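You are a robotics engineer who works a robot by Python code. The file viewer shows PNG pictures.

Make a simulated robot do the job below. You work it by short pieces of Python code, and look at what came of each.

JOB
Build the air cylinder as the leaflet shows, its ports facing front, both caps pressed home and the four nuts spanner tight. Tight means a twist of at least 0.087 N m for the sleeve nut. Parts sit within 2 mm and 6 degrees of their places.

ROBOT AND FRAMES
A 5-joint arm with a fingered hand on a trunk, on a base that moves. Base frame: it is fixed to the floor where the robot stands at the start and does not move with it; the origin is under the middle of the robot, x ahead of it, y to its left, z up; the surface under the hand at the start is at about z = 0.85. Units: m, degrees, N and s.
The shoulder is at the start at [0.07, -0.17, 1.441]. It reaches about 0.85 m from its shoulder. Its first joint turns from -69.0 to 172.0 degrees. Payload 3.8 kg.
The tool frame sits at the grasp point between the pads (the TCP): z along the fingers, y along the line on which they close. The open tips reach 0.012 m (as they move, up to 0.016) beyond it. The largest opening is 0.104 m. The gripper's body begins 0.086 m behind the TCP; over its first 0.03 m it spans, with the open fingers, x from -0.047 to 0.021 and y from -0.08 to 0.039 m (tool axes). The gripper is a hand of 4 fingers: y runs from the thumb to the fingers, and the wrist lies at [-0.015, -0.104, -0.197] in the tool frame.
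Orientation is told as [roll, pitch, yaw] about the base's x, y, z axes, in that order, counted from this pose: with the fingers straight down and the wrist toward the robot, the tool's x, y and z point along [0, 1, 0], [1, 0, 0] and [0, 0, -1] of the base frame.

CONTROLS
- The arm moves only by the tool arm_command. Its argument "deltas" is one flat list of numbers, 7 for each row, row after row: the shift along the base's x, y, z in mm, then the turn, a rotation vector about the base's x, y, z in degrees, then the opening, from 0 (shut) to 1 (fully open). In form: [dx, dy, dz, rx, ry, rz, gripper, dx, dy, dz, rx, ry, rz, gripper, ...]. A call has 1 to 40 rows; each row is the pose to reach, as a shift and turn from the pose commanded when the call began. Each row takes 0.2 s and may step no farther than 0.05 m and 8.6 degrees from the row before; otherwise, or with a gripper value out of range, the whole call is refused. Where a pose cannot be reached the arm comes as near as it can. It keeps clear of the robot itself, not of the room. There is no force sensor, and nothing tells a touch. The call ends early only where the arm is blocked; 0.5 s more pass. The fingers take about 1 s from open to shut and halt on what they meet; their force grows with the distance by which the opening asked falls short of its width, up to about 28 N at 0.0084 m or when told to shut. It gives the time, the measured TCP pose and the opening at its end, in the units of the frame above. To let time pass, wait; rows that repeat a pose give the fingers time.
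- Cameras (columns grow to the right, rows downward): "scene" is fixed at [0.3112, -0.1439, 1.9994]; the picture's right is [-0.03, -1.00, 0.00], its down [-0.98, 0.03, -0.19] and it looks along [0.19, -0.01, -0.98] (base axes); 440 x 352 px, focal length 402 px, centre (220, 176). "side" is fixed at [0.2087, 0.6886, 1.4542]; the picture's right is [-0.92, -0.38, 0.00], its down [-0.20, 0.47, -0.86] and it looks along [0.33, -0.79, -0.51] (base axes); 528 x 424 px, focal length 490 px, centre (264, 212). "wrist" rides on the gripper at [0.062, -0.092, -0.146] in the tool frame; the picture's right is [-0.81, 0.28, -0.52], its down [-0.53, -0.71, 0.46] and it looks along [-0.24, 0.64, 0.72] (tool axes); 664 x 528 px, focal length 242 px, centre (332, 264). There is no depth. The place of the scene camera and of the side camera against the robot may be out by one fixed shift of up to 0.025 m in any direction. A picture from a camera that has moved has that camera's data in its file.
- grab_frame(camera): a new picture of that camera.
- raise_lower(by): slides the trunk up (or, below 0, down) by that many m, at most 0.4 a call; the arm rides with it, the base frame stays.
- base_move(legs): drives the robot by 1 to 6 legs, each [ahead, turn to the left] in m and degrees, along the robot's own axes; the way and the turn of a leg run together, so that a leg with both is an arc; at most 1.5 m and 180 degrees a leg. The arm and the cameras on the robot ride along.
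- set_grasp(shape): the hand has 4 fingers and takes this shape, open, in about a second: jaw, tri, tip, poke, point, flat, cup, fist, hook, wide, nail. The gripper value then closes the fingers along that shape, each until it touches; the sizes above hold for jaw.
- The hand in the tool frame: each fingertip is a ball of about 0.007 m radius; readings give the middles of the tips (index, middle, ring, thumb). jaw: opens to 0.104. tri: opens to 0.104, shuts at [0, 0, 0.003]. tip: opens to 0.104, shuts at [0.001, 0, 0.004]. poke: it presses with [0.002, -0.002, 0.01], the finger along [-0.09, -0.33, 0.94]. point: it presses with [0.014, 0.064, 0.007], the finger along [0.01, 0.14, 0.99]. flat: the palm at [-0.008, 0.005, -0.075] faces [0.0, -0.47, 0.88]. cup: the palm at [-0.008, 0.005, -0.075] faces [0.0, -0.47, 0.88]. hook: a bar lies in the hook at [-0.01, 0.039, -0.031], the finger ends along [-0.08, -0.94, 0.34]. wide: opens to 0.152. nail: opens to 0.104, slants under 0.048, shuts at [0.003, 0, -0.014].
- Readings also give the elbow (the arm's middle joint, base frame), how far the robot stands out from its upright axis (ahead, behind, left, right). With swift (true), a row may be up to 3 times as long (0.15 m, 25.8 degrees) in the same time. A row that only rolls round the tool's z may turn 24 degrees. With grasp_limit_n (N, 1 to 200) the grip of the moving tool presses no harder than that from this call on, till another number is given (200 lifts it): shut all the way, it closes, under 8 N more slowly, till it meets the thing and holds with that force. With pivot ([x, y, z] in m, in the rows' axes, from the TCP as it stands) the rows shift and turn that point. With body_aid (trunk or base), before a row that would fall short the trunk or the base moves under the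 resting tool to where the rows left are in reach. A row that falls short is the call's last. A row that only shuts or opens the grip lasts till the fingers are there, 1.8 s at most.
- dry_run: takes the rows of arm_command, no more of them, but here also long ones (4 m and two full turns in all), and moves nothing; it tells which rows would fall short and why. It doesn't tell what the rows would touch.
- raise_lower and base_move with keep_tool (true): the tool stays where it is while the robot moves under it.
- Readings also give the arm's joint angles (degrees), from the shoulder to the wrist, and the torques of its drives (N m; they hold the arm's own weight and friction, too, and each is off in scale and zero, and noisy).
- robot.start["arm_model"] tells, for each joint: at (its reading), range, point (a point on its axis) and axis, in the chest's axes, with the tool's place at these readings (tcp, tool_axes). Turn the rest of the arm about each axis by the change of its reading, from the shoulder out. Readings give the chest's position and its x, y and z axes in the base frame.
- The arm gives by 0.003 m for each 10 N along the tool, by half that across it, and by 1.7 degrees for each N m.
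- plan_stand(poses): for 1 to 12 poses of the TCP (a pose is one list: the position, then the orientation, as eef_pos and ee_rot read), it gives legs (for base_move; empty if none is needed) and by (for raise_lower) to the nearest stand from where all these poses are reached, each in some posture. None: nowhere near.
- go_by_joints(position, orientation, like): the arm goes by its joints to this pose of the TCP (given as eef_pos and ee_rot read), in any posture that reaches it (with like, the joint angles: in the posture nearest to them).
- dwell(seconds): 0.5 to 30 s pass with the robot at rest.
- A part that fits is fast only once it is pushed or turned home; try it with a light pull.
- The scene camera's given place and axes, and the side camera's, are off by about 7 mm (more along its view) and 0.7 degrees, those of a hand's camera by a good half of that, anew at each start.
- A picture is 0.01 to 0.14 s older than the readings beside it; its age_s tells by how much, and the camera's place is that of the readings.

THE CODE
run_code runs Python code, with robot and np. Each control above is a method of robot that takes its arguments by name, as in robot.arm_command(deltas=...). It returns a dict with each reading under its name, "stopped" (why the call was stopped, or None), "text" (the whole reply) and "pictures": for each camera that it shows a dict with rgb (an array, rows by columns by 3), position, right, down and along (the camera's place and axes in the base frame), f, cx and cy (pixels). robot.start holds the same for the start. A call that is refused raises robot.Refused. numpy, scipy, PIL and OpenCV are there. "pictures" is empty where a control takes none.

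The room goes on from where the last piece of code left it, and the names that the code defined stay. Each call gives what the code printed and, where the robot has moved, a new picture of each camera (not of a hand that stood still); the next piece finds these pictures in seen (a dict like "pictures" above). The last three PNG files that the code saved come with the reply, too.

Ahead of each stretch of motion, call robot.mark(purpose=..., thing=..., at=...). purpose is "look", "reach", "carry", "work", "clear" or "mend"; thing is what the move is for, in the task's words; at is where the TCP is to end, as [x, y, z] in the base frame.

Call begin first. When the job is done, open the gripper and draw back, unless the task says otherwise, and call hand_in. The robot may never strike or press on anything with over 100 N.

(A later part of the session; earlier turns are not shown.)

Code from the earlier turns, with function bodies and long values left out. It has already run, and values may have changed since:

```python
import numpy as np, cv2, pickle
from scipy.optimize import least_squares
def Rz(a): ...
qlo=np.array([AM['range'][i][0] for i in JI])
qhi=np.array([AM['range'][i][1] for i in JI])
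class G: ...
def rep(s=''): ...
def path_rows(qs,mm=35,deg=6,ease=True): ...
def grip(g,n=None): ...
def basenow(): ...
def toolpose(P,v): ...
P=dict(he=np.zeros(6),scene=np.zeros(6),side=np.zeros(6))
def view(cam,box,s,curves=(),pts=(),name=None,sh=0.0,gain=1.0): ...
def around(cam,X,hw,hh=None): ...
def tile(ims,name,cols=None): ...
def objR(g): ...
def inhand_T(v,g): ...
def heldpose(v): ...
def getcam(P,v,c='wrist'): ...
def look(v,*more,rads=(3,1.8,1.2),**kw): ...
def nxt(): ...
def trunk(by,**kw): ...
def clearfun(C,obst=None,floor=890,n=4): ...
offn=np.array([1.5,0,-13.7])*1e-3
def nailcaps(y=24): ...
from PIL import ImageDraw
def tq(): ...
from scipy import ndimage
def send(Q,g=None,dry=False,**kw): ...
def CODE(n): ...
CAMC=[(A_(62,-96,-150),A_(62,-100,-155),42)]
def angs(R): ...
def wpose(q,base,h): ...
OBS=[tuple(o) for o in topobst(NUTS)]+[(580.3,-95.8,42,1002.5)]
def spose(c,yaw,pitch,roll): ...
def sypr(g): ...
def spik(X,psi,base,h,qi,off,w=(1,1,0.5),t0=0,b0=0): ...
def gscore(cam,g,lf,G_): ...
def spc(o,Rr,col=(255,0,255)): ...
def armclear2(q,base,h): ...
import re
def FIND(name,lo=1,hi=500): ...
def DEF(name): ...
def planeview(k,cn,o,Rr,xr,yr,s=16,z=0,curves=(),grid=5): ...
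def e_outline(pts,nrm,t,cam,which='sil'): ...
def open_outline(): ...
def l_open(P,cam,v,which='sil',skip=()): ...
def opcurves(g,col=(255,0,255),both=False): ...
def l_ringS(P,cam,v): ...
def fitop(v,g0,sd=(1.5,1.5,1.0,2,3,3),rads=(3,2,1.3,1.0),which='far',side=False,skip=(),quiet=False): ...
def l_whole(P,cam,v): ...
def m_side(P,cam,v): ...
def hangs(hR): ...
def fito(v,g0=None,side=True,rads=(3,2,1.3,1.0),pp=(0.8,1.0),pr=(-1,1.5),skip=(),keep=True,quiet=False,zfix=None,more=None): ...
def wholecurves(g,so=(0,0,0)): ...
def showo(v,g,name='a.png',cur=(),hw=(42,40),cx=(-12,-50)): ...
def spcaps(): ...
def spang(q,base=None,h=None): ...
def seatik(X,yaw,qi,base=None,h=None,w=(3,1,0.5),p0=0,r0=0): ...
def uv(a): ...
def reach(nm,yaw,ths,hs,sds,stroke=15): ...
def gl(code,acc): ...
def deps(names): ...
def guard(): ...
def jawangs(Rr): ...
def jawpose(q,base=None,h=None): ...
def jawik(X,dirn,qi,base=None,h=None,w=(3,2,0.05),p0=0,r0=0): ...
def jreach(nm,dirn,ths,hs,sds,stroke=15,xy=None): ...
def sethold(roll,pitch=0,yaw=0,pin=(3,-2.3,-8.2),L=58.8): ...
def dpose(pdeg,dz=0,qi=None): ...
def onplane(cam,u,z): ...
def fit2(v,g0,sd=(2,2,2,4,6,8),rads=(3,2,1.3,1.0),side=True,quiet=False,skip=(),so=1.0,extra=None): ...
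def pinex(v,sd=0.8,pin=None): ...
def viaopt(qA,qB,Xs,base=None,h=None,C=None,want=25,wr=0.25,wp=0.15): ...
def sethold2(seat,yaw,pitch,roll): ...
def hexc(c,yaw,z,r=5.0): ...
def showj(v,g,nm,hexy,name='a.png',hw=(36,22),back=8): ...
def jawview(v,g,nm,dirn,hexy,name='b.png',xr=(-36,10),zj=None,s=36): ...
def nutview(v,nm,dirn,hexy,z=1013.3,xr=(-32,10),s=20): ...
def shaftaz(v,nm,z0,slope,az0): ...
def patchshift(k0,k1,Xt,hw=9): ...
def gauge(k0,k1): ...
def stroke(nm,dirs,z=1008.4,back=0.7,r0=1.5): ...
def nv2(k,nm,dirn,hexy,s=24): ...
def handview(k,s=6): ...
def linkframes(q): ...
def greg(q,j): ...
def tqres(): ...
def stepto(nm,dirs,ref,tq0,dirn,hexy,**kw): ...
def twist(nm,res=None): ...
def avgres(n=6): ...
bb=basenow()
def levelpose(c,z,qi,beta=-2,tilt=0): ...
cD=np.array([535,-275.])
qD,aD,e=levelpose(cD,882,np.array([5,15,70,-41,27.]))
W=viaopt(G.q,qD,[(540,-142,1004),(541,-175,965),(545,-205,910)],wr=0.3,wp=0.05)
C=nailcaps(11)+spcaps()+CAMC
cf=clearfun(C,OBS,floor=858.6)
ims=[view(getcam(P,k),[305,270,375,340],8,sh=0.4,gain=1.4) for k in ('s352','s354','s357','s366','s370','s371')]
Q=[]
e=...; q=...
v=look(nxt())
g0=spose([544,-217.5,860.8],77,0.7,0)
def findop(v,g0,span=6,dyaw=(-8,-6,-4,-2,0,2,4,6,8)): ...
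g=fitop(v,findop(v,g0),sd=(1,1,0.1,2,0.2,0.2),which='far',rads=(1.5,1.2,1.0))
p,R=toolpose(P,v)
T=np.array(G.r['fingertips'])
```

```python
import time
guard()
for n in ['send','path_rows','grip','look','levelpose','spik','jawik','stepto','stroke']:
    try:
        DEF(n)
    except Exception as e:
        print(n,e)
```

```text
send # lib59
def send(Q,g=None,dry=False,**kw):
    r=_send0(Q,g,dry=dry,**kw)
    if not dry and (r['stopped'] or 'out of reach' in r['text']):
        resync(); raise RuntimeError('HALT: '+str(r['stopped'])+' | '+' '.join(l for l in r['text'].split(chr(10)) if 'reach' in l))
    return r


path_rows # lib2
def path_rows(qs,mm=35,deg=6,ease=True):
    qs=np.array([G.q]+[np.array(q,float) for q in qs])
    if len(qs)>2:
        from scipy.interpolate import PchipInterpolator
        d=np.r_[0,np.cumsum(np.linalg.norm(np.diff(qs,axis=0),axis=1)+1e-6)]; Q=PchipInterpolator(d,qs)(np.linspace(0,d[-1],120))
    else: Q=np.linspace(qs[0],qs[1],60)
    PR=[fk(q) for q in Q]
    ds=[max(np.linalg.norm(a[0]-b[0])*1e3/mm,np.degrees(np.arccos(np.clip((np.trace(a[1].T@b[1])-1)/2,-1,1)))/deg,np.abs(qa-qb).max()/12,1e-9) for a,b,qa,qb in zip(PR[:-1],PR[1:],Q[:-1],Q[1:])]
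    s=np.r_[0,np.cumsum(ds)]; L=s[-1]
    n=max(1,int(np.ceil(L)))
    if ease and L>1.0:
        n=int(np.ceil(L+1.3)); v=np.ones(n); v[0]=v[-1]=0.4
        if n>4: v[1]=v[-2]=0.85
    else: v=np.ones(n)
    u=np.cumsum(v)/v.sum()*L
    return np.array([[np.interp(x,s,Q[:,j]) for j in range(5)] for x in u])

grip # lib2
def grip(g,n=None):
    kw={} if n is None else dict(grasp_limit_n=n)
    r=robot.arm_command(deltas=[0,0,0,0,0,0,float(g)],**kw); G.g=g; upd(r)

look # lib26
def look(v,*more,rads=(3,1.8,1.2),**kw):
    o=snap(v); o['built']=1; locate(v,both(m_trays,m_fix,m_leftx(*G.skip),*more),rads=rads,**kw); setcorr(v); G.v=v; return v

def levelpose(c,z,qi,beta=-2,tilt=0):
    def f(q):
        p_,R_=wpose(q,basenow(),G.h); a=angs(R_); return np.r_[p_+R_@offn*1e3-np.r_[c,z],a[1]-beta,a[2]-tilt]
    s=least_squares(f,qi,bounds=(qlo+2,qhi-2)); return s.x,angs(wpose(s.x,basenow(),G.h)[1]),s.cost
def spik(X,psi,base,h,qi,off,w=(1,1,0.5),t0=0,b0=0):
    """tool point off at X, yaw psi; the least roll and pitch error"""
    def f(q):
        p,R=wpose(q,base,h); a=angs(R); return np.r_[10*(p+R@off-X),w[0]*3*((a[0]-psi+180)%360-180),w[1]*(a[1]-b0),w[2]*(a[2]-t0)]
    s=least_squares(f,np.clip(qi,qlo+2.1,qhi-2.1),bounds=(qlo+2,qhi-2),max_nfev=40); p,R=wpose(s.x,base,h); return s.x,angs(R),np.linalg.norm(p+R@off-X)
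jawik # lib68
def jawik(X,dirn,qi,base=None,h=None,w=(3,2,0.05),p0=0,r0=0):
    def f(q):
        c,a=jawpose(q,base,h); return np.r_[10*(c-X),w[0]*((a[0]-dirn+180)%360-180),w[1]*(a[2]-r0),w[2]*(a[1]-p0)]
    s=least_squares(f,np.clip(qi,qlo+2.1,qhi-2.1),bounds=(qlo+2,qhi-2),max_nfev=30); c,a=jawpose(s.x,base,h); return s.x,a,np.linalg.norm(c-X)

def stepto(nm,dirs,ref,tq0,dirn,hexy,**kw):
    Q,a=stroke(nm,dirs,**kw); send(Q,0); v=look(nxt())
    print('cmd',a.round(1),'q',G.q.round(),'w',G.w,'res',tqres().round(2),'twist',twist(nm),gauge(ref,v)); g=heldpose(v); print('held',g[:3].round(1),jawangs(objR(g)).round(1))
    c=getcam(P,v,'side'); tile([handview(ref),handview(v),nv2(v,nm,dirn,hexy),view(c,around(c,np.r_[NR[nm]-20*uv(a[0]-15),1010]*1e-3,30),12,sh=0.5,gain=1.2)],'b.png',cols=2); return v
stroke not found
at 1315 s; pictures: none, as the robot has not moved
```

```python
import inspect
for n in ['jawpose','jawangs','jreach','viaopt','twist','tqres','avgres','gauge','heldpose','inhand_T','sethold2','hangs']:
    try:
        DEF(n)
    except Exception as e:
        print(n,e)
```

```text
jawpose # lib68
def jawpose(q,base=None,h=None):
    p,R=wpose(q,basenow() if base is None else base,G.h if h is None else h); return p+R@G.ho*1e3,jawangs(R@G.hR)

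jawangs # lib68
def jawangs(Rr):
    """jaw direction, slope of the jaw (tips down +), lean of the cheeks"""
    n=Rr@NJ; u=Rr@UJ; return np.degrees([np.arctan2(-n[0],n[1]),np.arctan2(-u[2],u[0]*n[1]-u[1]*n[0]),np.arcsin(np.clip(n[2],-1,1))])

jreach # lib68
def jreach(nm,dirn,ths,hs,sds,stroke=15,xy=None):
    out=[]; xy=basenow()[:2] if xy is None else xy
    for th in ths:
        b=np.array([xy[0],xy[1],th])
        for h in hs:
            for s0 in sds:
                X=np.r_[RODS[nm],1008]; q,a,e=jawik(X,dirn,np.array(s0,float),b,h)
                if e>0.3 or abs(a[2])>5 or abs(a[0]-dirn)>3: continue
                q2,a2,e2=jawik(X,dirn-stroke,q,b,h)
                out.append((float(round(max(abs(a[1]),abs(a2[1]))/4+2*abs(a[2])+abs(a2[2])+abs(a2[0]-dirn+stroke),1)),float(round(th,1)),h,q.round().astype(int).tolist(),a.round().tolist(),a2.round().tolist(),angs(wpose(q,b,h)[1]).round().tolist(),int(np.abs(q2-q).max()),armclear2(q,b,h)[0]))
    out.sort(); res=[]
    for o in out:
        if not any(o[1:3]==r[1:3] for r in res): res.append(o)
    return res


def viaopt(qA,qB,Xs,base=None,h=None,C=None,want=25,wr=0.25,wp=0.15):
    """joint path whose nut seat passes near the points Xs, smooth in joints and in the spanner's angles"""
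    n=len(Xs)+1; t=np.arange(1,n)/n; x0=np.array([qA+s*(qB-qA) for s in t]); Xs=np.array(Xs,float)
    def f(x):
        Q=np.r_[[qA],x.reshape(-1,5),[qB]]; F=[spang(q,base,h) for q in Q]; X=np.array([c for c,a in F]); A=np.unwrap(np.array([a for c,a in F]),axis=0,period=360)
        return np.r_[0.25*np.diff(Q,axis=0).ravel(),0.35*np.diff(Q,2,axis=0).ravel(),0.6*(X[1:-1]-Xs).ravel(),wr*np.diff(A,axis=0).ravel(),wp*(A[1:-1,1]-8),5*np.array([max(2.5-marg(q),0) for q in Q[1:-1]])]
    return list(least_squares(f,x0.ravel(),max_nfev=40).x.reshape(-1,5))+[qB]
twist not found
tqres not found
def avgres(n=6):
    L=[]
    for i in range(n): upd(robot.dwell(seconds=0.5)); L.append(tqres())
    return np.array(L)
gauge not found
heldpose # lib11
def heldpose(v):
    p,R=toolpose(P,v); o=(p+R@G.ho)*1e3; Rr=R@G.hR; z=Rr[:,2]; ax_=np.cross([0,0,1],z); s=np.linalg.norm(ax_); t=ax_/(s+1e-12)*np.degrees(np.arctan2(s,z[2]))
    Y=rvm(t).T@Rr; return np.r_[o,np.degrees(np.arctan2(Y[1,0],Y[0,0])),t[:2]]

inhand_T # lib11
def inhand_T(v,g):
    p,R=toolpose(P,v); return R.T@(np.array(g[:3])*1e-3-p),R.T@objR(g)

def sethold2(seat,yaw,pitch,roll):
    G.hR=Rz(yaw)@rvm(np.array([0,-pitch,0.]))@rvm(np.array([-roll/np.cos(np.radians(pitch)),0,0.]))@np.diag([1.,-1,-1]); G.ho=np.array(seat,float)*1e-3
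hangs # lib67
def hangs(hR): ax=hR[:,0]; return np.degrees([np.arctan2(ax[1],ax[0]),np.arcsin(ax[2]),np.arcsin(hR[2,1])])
at 1315 s; pictures: none, as the robot has not moved
```

```python
for n in ['fitop','showo','fit2','jawview','showj','nv2','pinex']:
    try:
        DEF(n)
    except Exception as e:
        print(n,e)
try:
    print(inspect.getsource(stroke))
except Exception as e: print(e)
```

```text
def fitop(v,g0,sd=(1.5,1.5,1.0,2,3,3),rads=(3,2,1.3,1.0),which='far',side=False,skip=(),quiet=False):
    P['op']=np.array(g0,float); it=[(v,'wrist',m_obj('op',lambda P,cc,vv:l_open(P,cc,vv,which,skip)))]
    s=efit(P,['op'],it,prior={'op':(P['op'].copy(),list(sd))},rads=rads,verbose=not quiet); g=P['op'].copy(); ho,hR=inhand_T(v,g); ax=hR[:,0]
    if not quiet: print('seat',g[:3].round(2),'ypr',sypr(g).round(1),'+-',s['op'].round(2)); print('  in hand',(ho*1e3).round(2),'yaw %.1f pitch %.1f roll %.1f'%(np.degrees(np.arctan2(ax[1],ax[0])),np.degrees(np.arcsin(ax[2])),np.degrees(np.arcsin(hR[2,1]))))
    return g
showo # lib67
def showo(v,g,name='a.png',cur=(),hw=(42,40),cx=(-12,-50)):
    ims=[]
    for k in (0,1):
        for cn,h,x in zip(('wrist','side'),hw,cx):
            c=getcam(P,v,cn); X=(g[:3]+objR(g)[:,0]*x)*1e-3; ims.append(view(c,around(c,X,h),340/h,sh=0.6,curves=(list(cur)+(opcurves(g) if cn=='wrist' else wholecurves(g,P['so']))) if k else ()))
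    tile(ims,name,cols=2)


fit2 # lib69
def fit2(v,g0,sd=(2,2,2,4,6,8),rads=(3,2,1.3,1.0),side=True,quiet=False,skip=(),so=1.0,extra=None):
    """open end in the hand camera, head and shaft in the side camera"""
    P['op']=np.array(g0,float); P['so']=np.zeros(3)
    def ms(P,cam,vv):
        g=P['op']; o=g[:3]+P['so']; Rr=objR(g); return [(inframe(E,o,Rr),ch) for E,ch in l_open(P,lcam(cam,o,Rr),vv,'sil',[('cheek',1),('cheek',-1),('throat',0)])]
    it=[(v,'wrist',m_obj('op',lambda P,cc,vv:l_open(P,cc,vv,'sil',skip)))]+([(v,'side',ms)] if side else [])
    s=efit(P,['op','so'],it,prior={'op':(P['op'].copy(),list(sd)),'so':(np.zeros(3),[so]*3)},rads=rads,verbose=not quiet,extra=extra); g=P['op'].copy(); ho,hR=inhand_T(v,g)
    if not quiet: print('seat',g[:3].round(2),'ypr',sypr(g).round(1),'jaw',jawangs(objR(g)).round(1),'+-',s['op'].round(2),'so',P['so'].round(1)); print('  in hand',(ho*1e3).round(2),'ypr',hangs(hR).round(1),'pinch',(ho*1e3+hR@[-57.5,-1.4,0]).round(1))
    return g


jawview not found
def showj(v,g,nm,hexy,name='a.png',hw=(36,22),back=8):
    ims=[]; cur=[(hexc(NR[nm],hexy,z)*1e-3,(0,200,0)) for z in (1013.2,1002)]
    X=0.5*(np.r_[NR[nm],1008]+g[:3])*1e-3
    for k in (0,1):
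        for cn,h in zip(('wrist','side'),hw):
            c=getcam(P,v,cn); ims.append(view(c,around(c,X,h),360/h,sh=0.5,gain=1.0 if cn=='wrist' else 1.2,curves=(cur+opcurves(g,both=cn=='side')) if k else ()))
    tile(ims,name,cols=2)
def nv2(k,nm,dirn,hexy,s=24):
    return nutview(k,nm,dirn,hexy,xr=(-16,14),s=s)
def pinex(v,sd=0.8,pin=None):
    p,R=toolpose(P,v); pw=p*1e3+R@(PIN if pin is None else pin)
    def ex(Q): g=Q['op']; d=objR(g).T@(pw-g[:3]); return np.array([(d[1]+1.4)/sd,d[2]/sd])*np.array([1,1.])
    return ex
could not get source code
at 1315 s; pictures: none, as the robot has not moved
```

```python
gT=fitop('s372',spose([541,-215.5,860.8],79,0.7,0),sd=(2,2,0.1,4,0.2,0.2),which='far')
showo('s372',gT)
import dis
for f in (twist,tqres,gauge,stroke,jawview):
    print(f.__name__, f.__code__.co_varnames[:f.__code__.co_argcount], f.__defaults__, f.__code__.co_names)
print(G.q,G.h,G.g,basenow())
```

```text
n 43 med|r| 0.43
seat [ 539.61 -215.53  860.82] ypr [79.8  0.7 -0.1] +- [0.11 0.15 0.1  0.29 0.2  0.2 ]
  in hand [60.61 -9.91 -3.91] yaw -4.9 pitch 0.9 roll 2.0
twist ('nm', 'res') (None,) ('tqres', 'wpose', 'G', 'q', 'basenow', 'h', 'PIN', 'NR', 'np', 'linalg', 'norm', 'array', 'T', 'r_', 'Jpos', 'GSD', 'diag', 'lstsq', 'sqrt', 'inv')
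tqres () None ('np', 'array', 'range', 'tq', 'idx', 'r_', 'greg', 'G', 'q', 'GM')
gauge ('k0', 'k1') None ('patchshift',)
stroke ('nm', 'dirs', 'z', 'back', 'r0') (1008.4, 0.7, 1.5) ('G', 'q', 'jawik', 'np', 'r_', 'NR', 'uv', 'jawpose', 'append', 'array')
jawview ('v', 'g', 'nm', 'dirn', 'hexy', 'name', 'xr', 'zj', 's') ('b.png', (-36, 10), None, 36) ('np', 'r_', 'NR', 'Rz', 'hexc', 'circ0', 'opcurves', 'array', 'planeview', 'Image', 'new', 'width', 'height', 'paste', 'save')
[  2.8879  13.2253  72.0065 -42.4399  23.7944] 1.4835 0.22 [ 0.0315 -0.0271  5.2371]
at 1315 s; pictures: a.png
```

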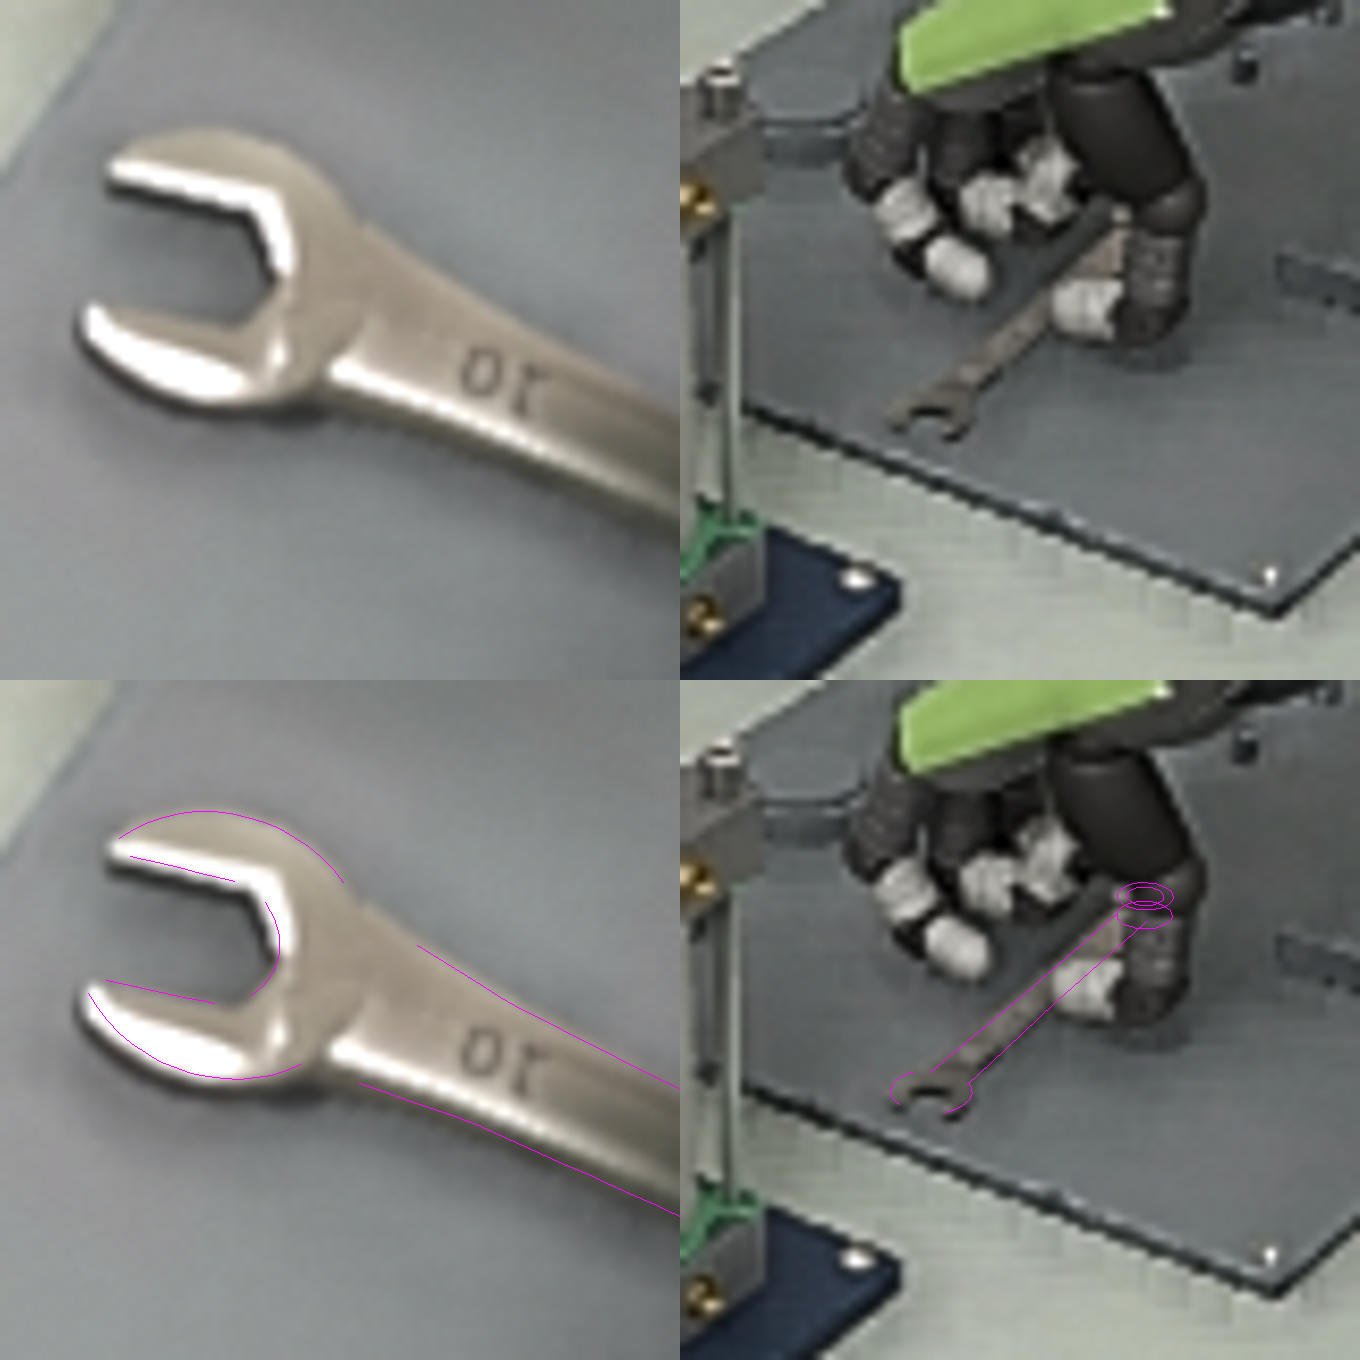

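```python
DEF('CODE')
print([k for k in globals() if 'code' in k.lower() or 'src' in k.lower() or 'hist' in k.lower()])
```

```text
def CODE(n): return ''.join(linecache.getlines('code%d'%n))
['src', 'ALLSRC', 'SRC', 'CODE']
at 1315 s; pictures: none, as the robot has not moved
```

```python
import linecache
ks=sorted(int(k[4:]) for k in linecache.cache if k.startswith('code') and k[4:].isdigit())
print(ks[-5:],len(ks))
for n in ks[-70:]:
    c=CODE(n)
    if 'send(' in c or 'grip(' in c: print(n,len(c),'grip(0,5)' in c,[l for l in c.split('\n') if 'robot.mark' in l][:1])
```

```text
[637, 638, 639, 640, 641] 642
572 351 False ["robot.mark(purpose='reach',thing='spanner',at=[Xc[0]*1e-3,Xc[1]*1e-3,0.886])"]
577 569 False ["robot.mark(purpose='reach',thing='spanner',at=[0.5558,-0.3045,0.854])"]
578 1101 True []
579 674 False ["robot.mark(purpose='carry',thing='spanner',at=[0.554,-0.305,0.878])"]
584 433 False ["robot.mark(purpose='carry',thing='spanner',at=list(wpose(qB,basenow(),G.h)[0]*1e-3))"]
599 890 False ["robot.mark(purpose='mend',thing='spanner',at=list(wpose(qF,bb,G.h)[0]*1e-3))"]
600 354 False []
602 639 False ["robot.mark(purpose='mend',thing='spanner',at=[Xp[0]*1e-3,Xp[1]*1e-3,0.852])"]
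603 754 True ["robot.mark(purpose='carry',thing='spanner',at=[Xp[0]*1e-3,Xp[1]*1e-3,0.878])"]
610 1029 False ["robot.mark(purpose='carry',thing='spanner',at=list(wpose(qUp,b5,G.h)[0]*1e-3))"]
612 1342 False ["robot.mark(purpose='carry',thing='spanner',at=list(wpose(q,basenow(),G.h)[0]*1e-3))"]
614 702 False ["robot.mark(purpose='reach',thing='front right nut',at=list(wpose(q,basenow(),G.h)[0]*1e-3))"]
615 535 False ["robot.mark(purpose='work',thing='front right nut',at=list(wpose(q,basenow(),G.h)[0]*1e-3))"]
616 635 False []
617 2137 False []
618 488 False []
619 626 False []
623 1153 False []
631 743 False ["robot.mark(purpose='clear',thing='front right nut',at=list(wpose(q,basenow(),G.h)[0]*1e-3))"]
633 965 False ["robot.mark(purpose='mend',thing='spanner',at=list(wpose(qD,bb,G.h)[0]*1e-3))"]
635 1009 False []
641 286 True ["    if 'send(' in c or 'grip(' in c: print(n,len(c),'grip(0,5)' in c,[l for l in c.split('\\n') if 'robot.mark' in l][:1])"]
at 1315 s; pictures: none, as the robot has not moved
```

```python
for nme in ['cycles','onnut','seated','hexyaw']:
    try: DEF(nme)
    except Exception as e: print(nme,'ERR',repr(e))
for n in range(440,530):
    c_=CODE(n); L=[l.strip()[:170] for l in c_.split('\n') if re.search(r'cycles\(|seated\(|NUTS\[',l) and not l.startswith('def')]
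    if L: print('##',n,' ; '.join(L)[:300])
```

```text
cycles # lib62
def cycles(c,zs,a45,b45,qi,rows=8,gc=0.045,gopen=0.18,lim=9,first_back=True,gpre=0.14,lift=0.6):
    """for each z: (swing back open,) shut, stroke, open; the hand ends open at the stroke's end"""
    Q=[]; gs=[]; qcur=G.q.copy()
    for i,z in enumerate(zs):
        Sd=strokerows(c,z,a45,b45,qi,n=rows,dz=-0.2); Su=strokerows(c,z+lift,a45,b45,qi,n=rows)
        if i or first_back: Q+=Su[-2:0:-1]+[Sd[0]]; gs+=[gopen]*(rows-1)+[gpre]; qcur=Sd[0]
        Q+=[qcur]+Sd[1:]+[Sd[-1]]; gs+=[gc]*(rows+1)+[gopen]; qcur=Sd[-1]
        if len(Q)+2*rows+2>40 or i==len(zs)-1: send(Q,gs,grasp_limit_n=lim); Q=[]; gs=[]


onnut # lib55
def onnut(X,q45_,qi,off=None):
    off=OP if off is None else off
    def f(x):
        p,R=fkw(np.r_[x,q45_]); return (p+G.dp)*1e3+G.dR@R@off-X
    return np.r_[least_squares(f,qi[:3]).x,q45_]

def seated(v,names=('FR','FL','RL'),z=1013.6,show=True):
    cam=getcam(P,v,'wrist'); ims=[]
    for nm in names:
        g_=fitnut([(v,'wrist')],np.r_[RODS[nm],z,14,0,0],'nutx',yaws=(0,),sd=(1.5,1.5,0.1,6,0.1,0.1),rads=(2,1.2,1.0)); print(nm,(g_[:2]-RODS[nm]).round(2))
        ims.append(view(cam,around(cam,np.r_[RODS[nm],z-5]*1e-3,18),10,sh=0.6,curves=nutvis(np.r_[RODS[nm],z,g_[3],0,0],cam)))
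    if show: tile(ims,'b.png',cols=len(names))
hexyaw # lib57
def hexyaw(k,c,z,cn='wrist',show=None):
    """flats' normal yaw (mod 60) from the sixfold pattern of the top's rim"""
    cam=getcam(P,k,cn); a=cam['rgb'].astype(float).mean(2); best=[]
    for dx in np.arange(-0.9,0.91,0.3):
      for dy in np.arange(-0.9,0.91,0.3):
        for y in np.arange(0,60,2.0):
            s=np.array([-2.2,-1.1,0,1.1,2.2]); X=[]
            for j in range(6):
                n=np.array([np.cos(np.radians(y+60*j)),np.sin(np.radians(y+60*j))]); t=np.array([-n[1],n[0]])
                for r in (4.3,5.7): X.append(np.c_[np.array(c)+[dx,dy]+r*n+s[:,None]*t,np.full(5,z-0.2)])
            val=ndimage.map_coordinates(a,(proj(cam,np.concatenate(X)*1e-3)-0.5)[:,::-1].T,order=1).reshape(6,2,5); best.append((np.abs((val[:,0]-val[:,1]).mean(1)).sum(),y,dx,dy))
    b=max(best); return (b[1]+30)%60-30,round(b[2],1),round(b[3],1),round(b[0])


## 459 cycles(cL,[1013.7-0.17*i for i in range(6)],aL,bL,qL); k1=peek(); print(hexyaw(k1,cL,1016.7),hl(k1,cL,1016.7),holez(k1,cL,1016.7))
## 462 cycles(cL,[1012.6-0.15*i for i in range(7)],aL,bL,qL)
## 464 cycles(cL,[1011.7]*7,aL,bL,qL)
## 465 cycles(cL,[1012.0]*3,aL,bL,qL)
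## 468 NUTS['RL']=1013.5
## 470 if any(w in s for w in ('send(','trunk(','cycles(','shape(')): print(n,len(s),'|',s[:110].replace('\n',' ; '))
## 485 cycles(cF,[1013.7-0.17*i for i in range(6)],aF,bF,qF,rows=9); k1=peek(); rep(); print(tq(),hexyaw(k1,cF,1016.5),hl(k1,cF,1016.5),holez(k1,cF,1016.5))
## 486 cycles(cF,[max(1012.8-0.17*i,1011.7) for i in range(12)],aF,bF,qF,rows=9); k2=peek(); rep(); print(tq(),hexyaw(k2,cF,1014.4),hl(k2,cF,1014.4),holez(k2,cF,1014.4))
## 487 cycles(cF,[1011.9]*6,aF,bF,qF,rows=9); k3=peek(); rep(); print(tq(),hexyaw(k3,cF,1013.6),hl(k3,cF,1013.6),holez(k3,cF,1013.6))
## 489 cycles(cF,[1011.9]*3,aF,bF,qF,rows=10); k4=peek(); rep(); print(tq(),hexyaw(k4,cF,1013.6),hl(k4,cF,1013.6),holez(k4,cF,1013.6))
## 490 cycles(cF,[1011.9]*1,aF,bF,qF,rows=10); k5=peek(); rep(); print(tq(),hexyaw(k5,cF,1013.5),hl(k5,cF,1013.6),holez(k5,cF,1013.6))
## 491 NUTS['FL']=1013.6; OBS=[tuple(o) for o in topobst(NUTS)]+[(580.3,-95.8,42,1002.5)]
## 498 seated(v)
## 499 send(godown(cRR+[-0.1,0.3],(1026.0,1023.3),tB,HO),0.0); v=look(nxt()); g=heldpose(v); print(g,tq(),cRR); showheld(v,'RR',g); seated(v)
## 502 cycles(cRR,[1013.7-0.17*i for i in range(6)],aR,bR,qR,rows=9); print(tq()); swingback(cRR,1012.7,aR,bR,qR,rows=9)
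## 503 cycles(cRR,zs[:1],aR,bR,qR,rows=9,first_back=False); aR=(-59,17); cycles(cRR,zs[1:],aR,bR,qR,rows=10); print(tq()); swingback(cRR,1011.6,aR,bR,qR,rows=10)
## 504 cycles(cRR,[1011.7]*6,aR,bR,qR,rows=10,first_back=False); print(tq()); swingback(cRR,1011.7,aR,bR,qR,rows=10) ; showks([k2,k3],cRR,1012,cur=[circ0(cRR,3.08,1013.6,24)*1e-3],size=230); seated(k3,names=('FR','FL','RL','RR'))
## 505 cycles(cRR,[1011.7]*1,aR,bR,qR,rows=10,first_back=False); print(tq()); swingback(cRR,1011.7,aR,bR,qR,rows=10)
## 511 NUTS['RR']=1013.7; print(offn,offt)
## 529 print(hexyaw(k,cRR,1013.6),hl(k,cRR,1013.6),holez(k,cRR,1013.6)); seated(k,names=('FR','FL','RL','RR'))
at 1315 s; pictures: none, as the robot has not moved
```

```python
bb=basenow(); Xp=gT[:3]+objR(gT)@[-59.3,-1.4,0]; ps=sypr(gT)[0]-90
p,R=wpose(G.q,bb,G.h); X0=p+R@offn*1e3; a0=angs(R); print(X0.round(1),a0.round(1),Xp.round(1),ps)
robot.mark(purpose='reach',thing='spanner',at=[Xp[0]*1e-3,Xp[1]*1e-3,0.852])
Q=[];q=G.q
for t,z in ((0.4,X0[2]),(0.85,X0[2]-0.5),(1,868.5),(1,866.5),(1,865.7)):
    q,a,e=spik(np.r_[X0[:2]+t*(Xp[:2]-X0[:2]),z],a0[0]+t*(ps-a0[0]),bb,G.h,q,offn*1e3,w=(1,1,0.4),b0=-2); Q.append(q)
print(a,q)
send(np.array(Q),0.22,grasp_limit_n=5); v=look(nxt()); rep()
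p,R=toolpose(P,v); T=np.array(G.r['fingertips']); print(((p+T[[0,3]]@R.T)*1e3).round(1),T[[0,3]]*1e3,angs(R),tq(),((p+R@offn)*1e3).round(1))
g=fitop(v,gT,sd=(2,2,0.1,3,0.2,0.2),which='far'); P['so']=np.zeros(3); showo(v,g,hw=(65,35),cx=(-30,-50))
```

```text
[ 534.1 -275.3  870.2] [-15.1  -1.9   0.1] [ 530.5 -274.1  861.5] -10.198482828700307
[-10.2318  -1.8052  -2.8592] [  2.6734  12.8647  71.5117 -41.3599  17.895 ]
n 88 med|r| 0.10
s373 [-0.01 -0.9   0.4  -0.02  0.04  0.03] +- [0.14 0.04 0.14 0.04 0.05 0.03]
corr mm [-0.51 -1.15  2.57] deg [-0.29 -0.21  0.58]
 t1316.1 p [ 0.5308 -0.276   0.8523] rpy [-3.1  1.7 -9.9] w0.0223 h1.4835 base [ 0.0349 -0.0256  5.2   ] | meas-model mm [-0.1 -1.1  2.1] deg [-0.3 -0.3  0.6]
[[ 549.9 -275.7  866.2]
 [ 512.9 -270.6  868.8]] [[  2.9  18.8 -14.2]
 [  1.5 -18.6 -15.6]] [-9.8647 -1.7754 -3.0701] [11.11  3.31  1.18  7.15  0.03  0.54  0.04] [ 531.2 -273.9  866.4]
n 43 med|r| 0.23
seat [ 539.63 -215.56  860.83] ypr [79.3  0.7 -0.2] +- [0.12 0.16 0.1  0.28 0.2  0.2 ]
  in hand [ 60.67  -1.48 -11.27] yaw 0.9 pitch -2.4 roll 1.9
at 1316 s; pictures: scene, wrist, side, a.png
```

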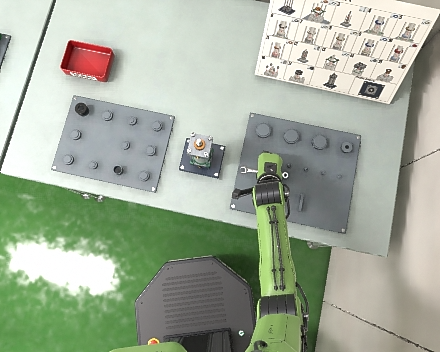

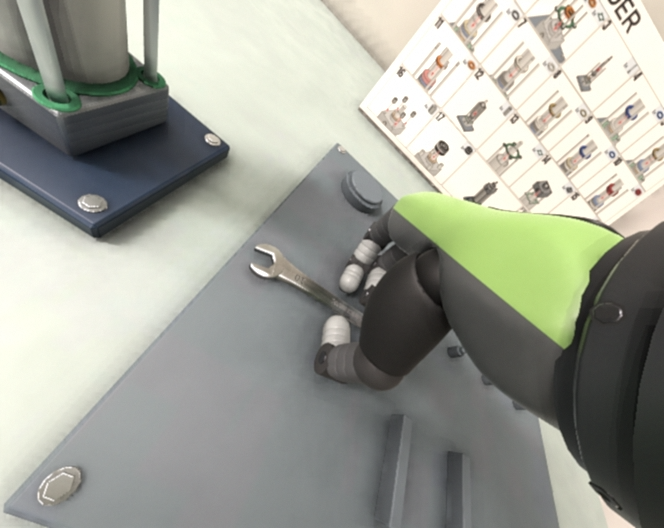

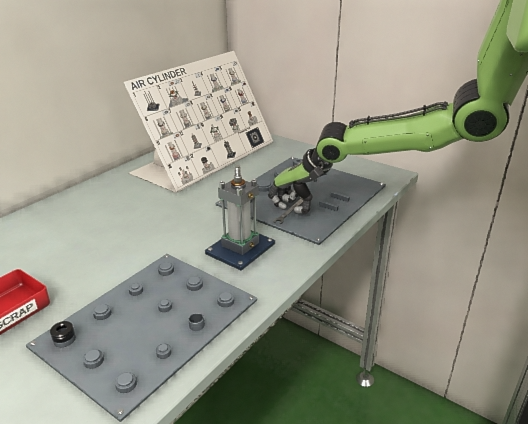

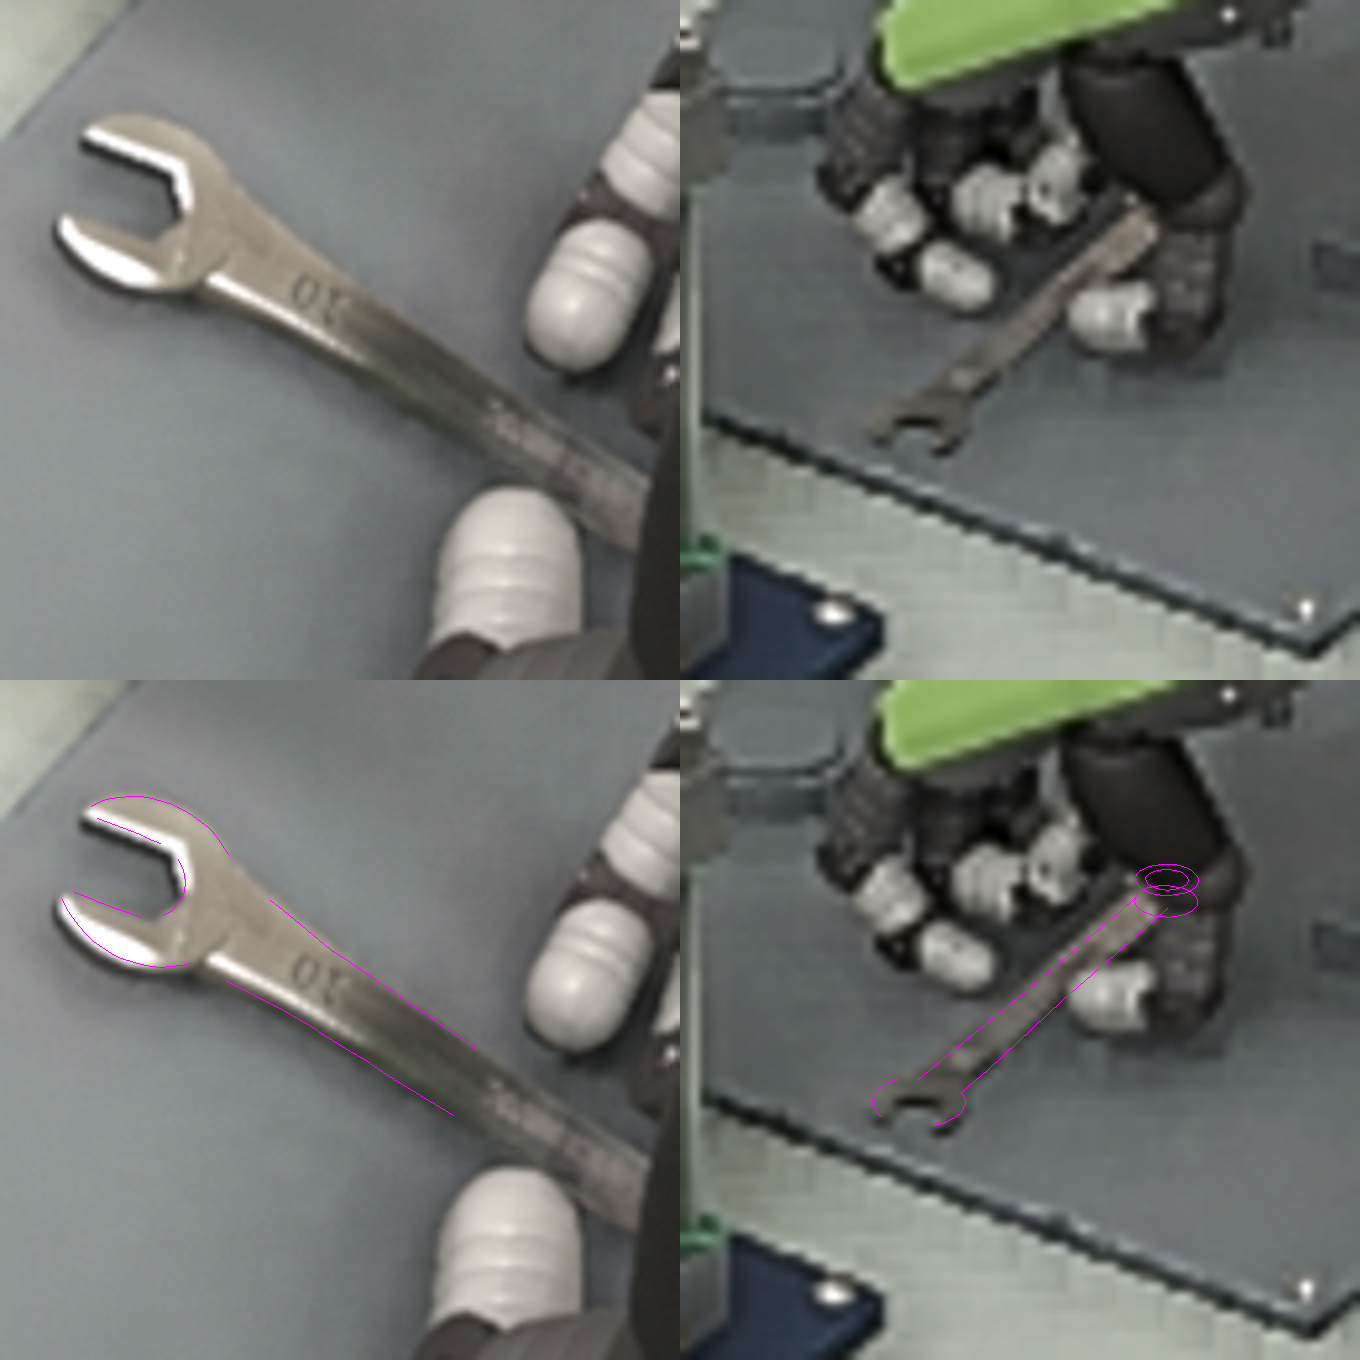

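```python
trunk(-0.001); grip(0,5); v=look(nxt()); rep(); va=v
p,R=toolpose(P,v); T=np.array(G.r['fingertips']); print(((p+T[[0,3]]@R.T)*1e3).round(1),T[[0,3]]*1e3,tq())
ga=fitop(v,g,sd=(2,2,0.5,3,1,5),which='far'); G.ho,G.hR=inhand_T(v,ga)
robot.mark(purpose='carry',thing='spanner',at=[Xp[0]*1e-3,Xp[1]*1e-3,0.878])
Q=[];q=G.q
for z in (870,877,885,891):
    q,a,e=spik(np.r_[Xp[:2],z],ps,bb,G.h,q,offn*1e3,w=(1,1,0.4),b0=-2); Q.append(q)
send(np.array(Q),0); v=look(nxt()); rep(); print(np.array(G.r['fingertips'])[[0,3]]*1e3)
ims=[]
for k in (va,v):
    p,R=toolpose(P,k); X=p+R@np.array([0.025,0,-0.008]); c=getcam(P,k); cs=getcam(P,k,'side'); ims+=[view(c,around(c,X,70),5,sh=0.6),view(cs,around(cs,X,35),10,sh=0.6)]
tile(ims,'a.png',cols=2)
```

```text
n 88 med|r| 0.13
s374 [ 0.15  0.13 -0.61  0.08 -0.06 -0.02] +- [0.15 0.04 0.15 0.04 0.06 0.03]
corr mm [-0.31 -0.14  3.02] deg [-0.12 -0.25  0.56]
 t1318.5 p [ 0.5313 -0.2753  0.8529] rpy [-3.   1.8 -9.9] w0.0056 h1.4825 base [ 0.0349 -0.0256  5.2   ] | meas-model mm [ 0.5 -0.4  3.7] deg [-0.2 -0.2  0.5]
[[ 540.9 -272.   866.2]
 [ 519.  -269.3  867.3]] [[  4.    9.3 -14.5]
 [  2.9 -12.8 -14.8]] [8.67 3.38 1.07 6.34 0.07 0.14 0.01]
n 44 med|r| 0.17
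seat [ 539.19 -215.36  860.76] ypr [77.9 -0.  -2.6] +- [0.33 0.18 0.49 0.63 0.93 1.07]
  in hand [ 59.76  -1.95 -11.51] yaw 2.3 pitch -3.0 roll 4.3
n 105 med|r| 0.12
s375 [-0.23  0.04 -1.16  0.02 -0.07  0.02] +- [0.09 0.05 0.11 0.03 0.05 0.03]
corr mm [-0.53 -1.32  1.19] deg [-0.12 -0.33  0.38]
 t1319.7 p [ 0.5292 -0.2774  0.8762] rpy [ -3.5   1.7 -10.4] w0.0051 h1.4825 base [ 0.0349 -0.0256  5.2   ] | meas-model mm [-0.7 -1.2  1.8] deg [-0.2 -0.3  0.4]
[[  5.    8.4 -13.2]
 [  2.5 -11.7 -14.5]]
at 1320 s; pictures: scene, wrist, side, a.png
```

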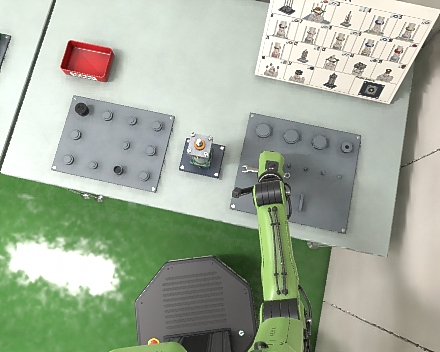

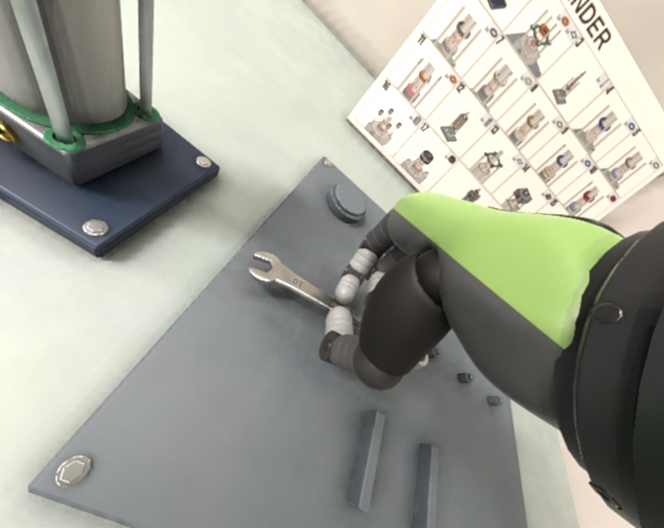

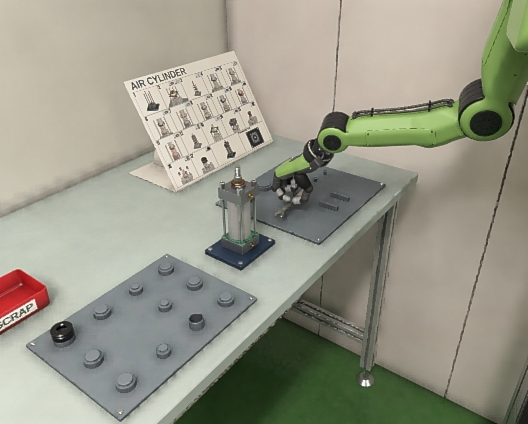

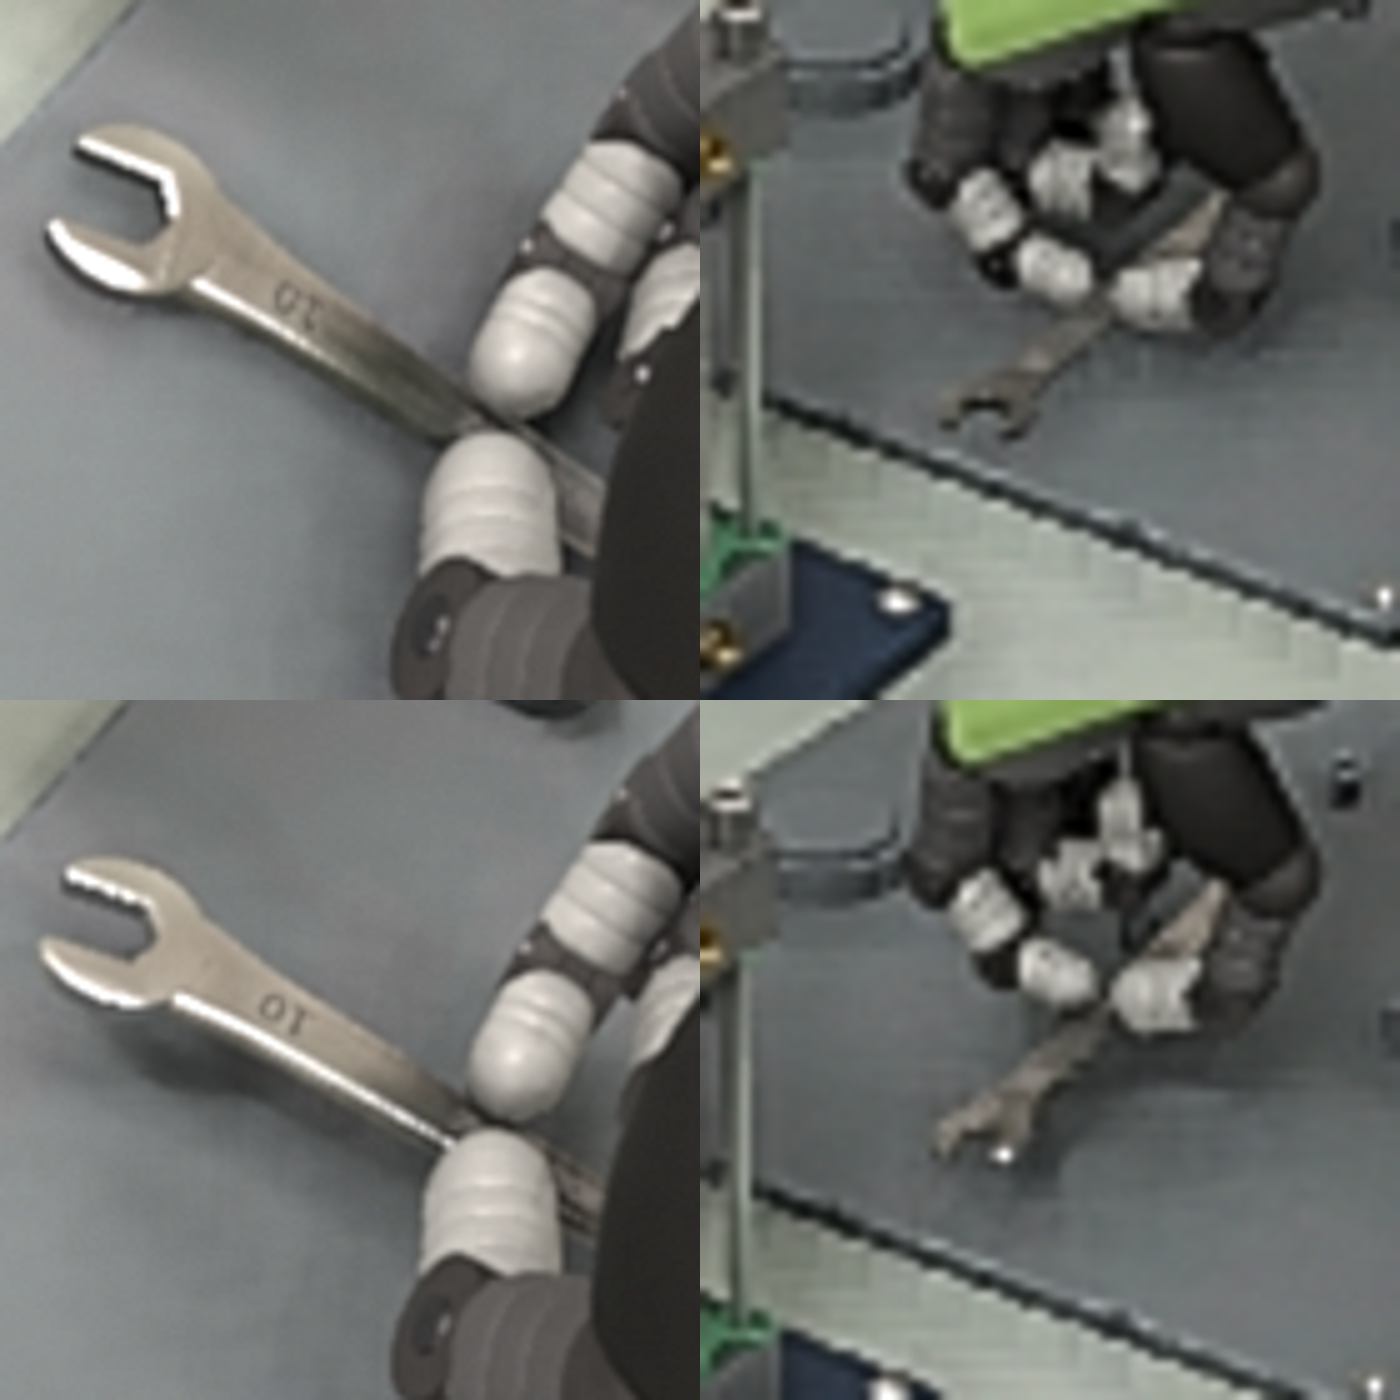

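```python
res=[]
for r_ in (10,20,30):
    sethold2((59.3,-5,3),-2.0,12,r_); g_=fit2(v,heldpose(v),extra=pinex(v,0.4),so=0.5); res.append(g_)
g=res[1]; showo(v,g,hw=(40,35),cx=(-20,-50))
```

```text
n 93 med|r| 0.41
seat [ 535.75 -218.74  869.93] ypr [84.2 14.9 -3.2] jaw [99.5 15.2  0.8] +- [0.47 0.26 0.83 0.53 1.03 1.54] so [ 0.1 -0.   0.1]
  in hand [59.17 -4.22  2.3 ] ypr [-4.1 11.7  5.1] pinch [ 3.1  1.2 -9.4]
n 91 med|r| 0.36
seat [ 535.7  -218.62  869.77] ypr [84.2 15.1 -5.3] jaw [100.1  16.   -1.1] +- [0.47 0.27 0.82 0.53 1.03 1.65] so [ 0.1 -0.   0.1]
  in hand [59.29 -4.28  2.46] ypr [-4.1 11.9  7.2] pinch [ 3.3  1.1 -9.5]
n 89 med|r| 0.38
seat [ 535.84 -218.45  869.33] ypr [84.1 15.5 -6.4] jaw [100.3  16.6  -1.9] +- [0.51 0.28 0.88 0.55 1.09 1.7 ] so [ 0.1 -0.   0.1]
  in hand [59.51 -4.16  2.89] ypr [-4.  12.3  8.2] pinch [ 3.6  1.1 -9.5]
at 1320 s; pictures: a.png
```

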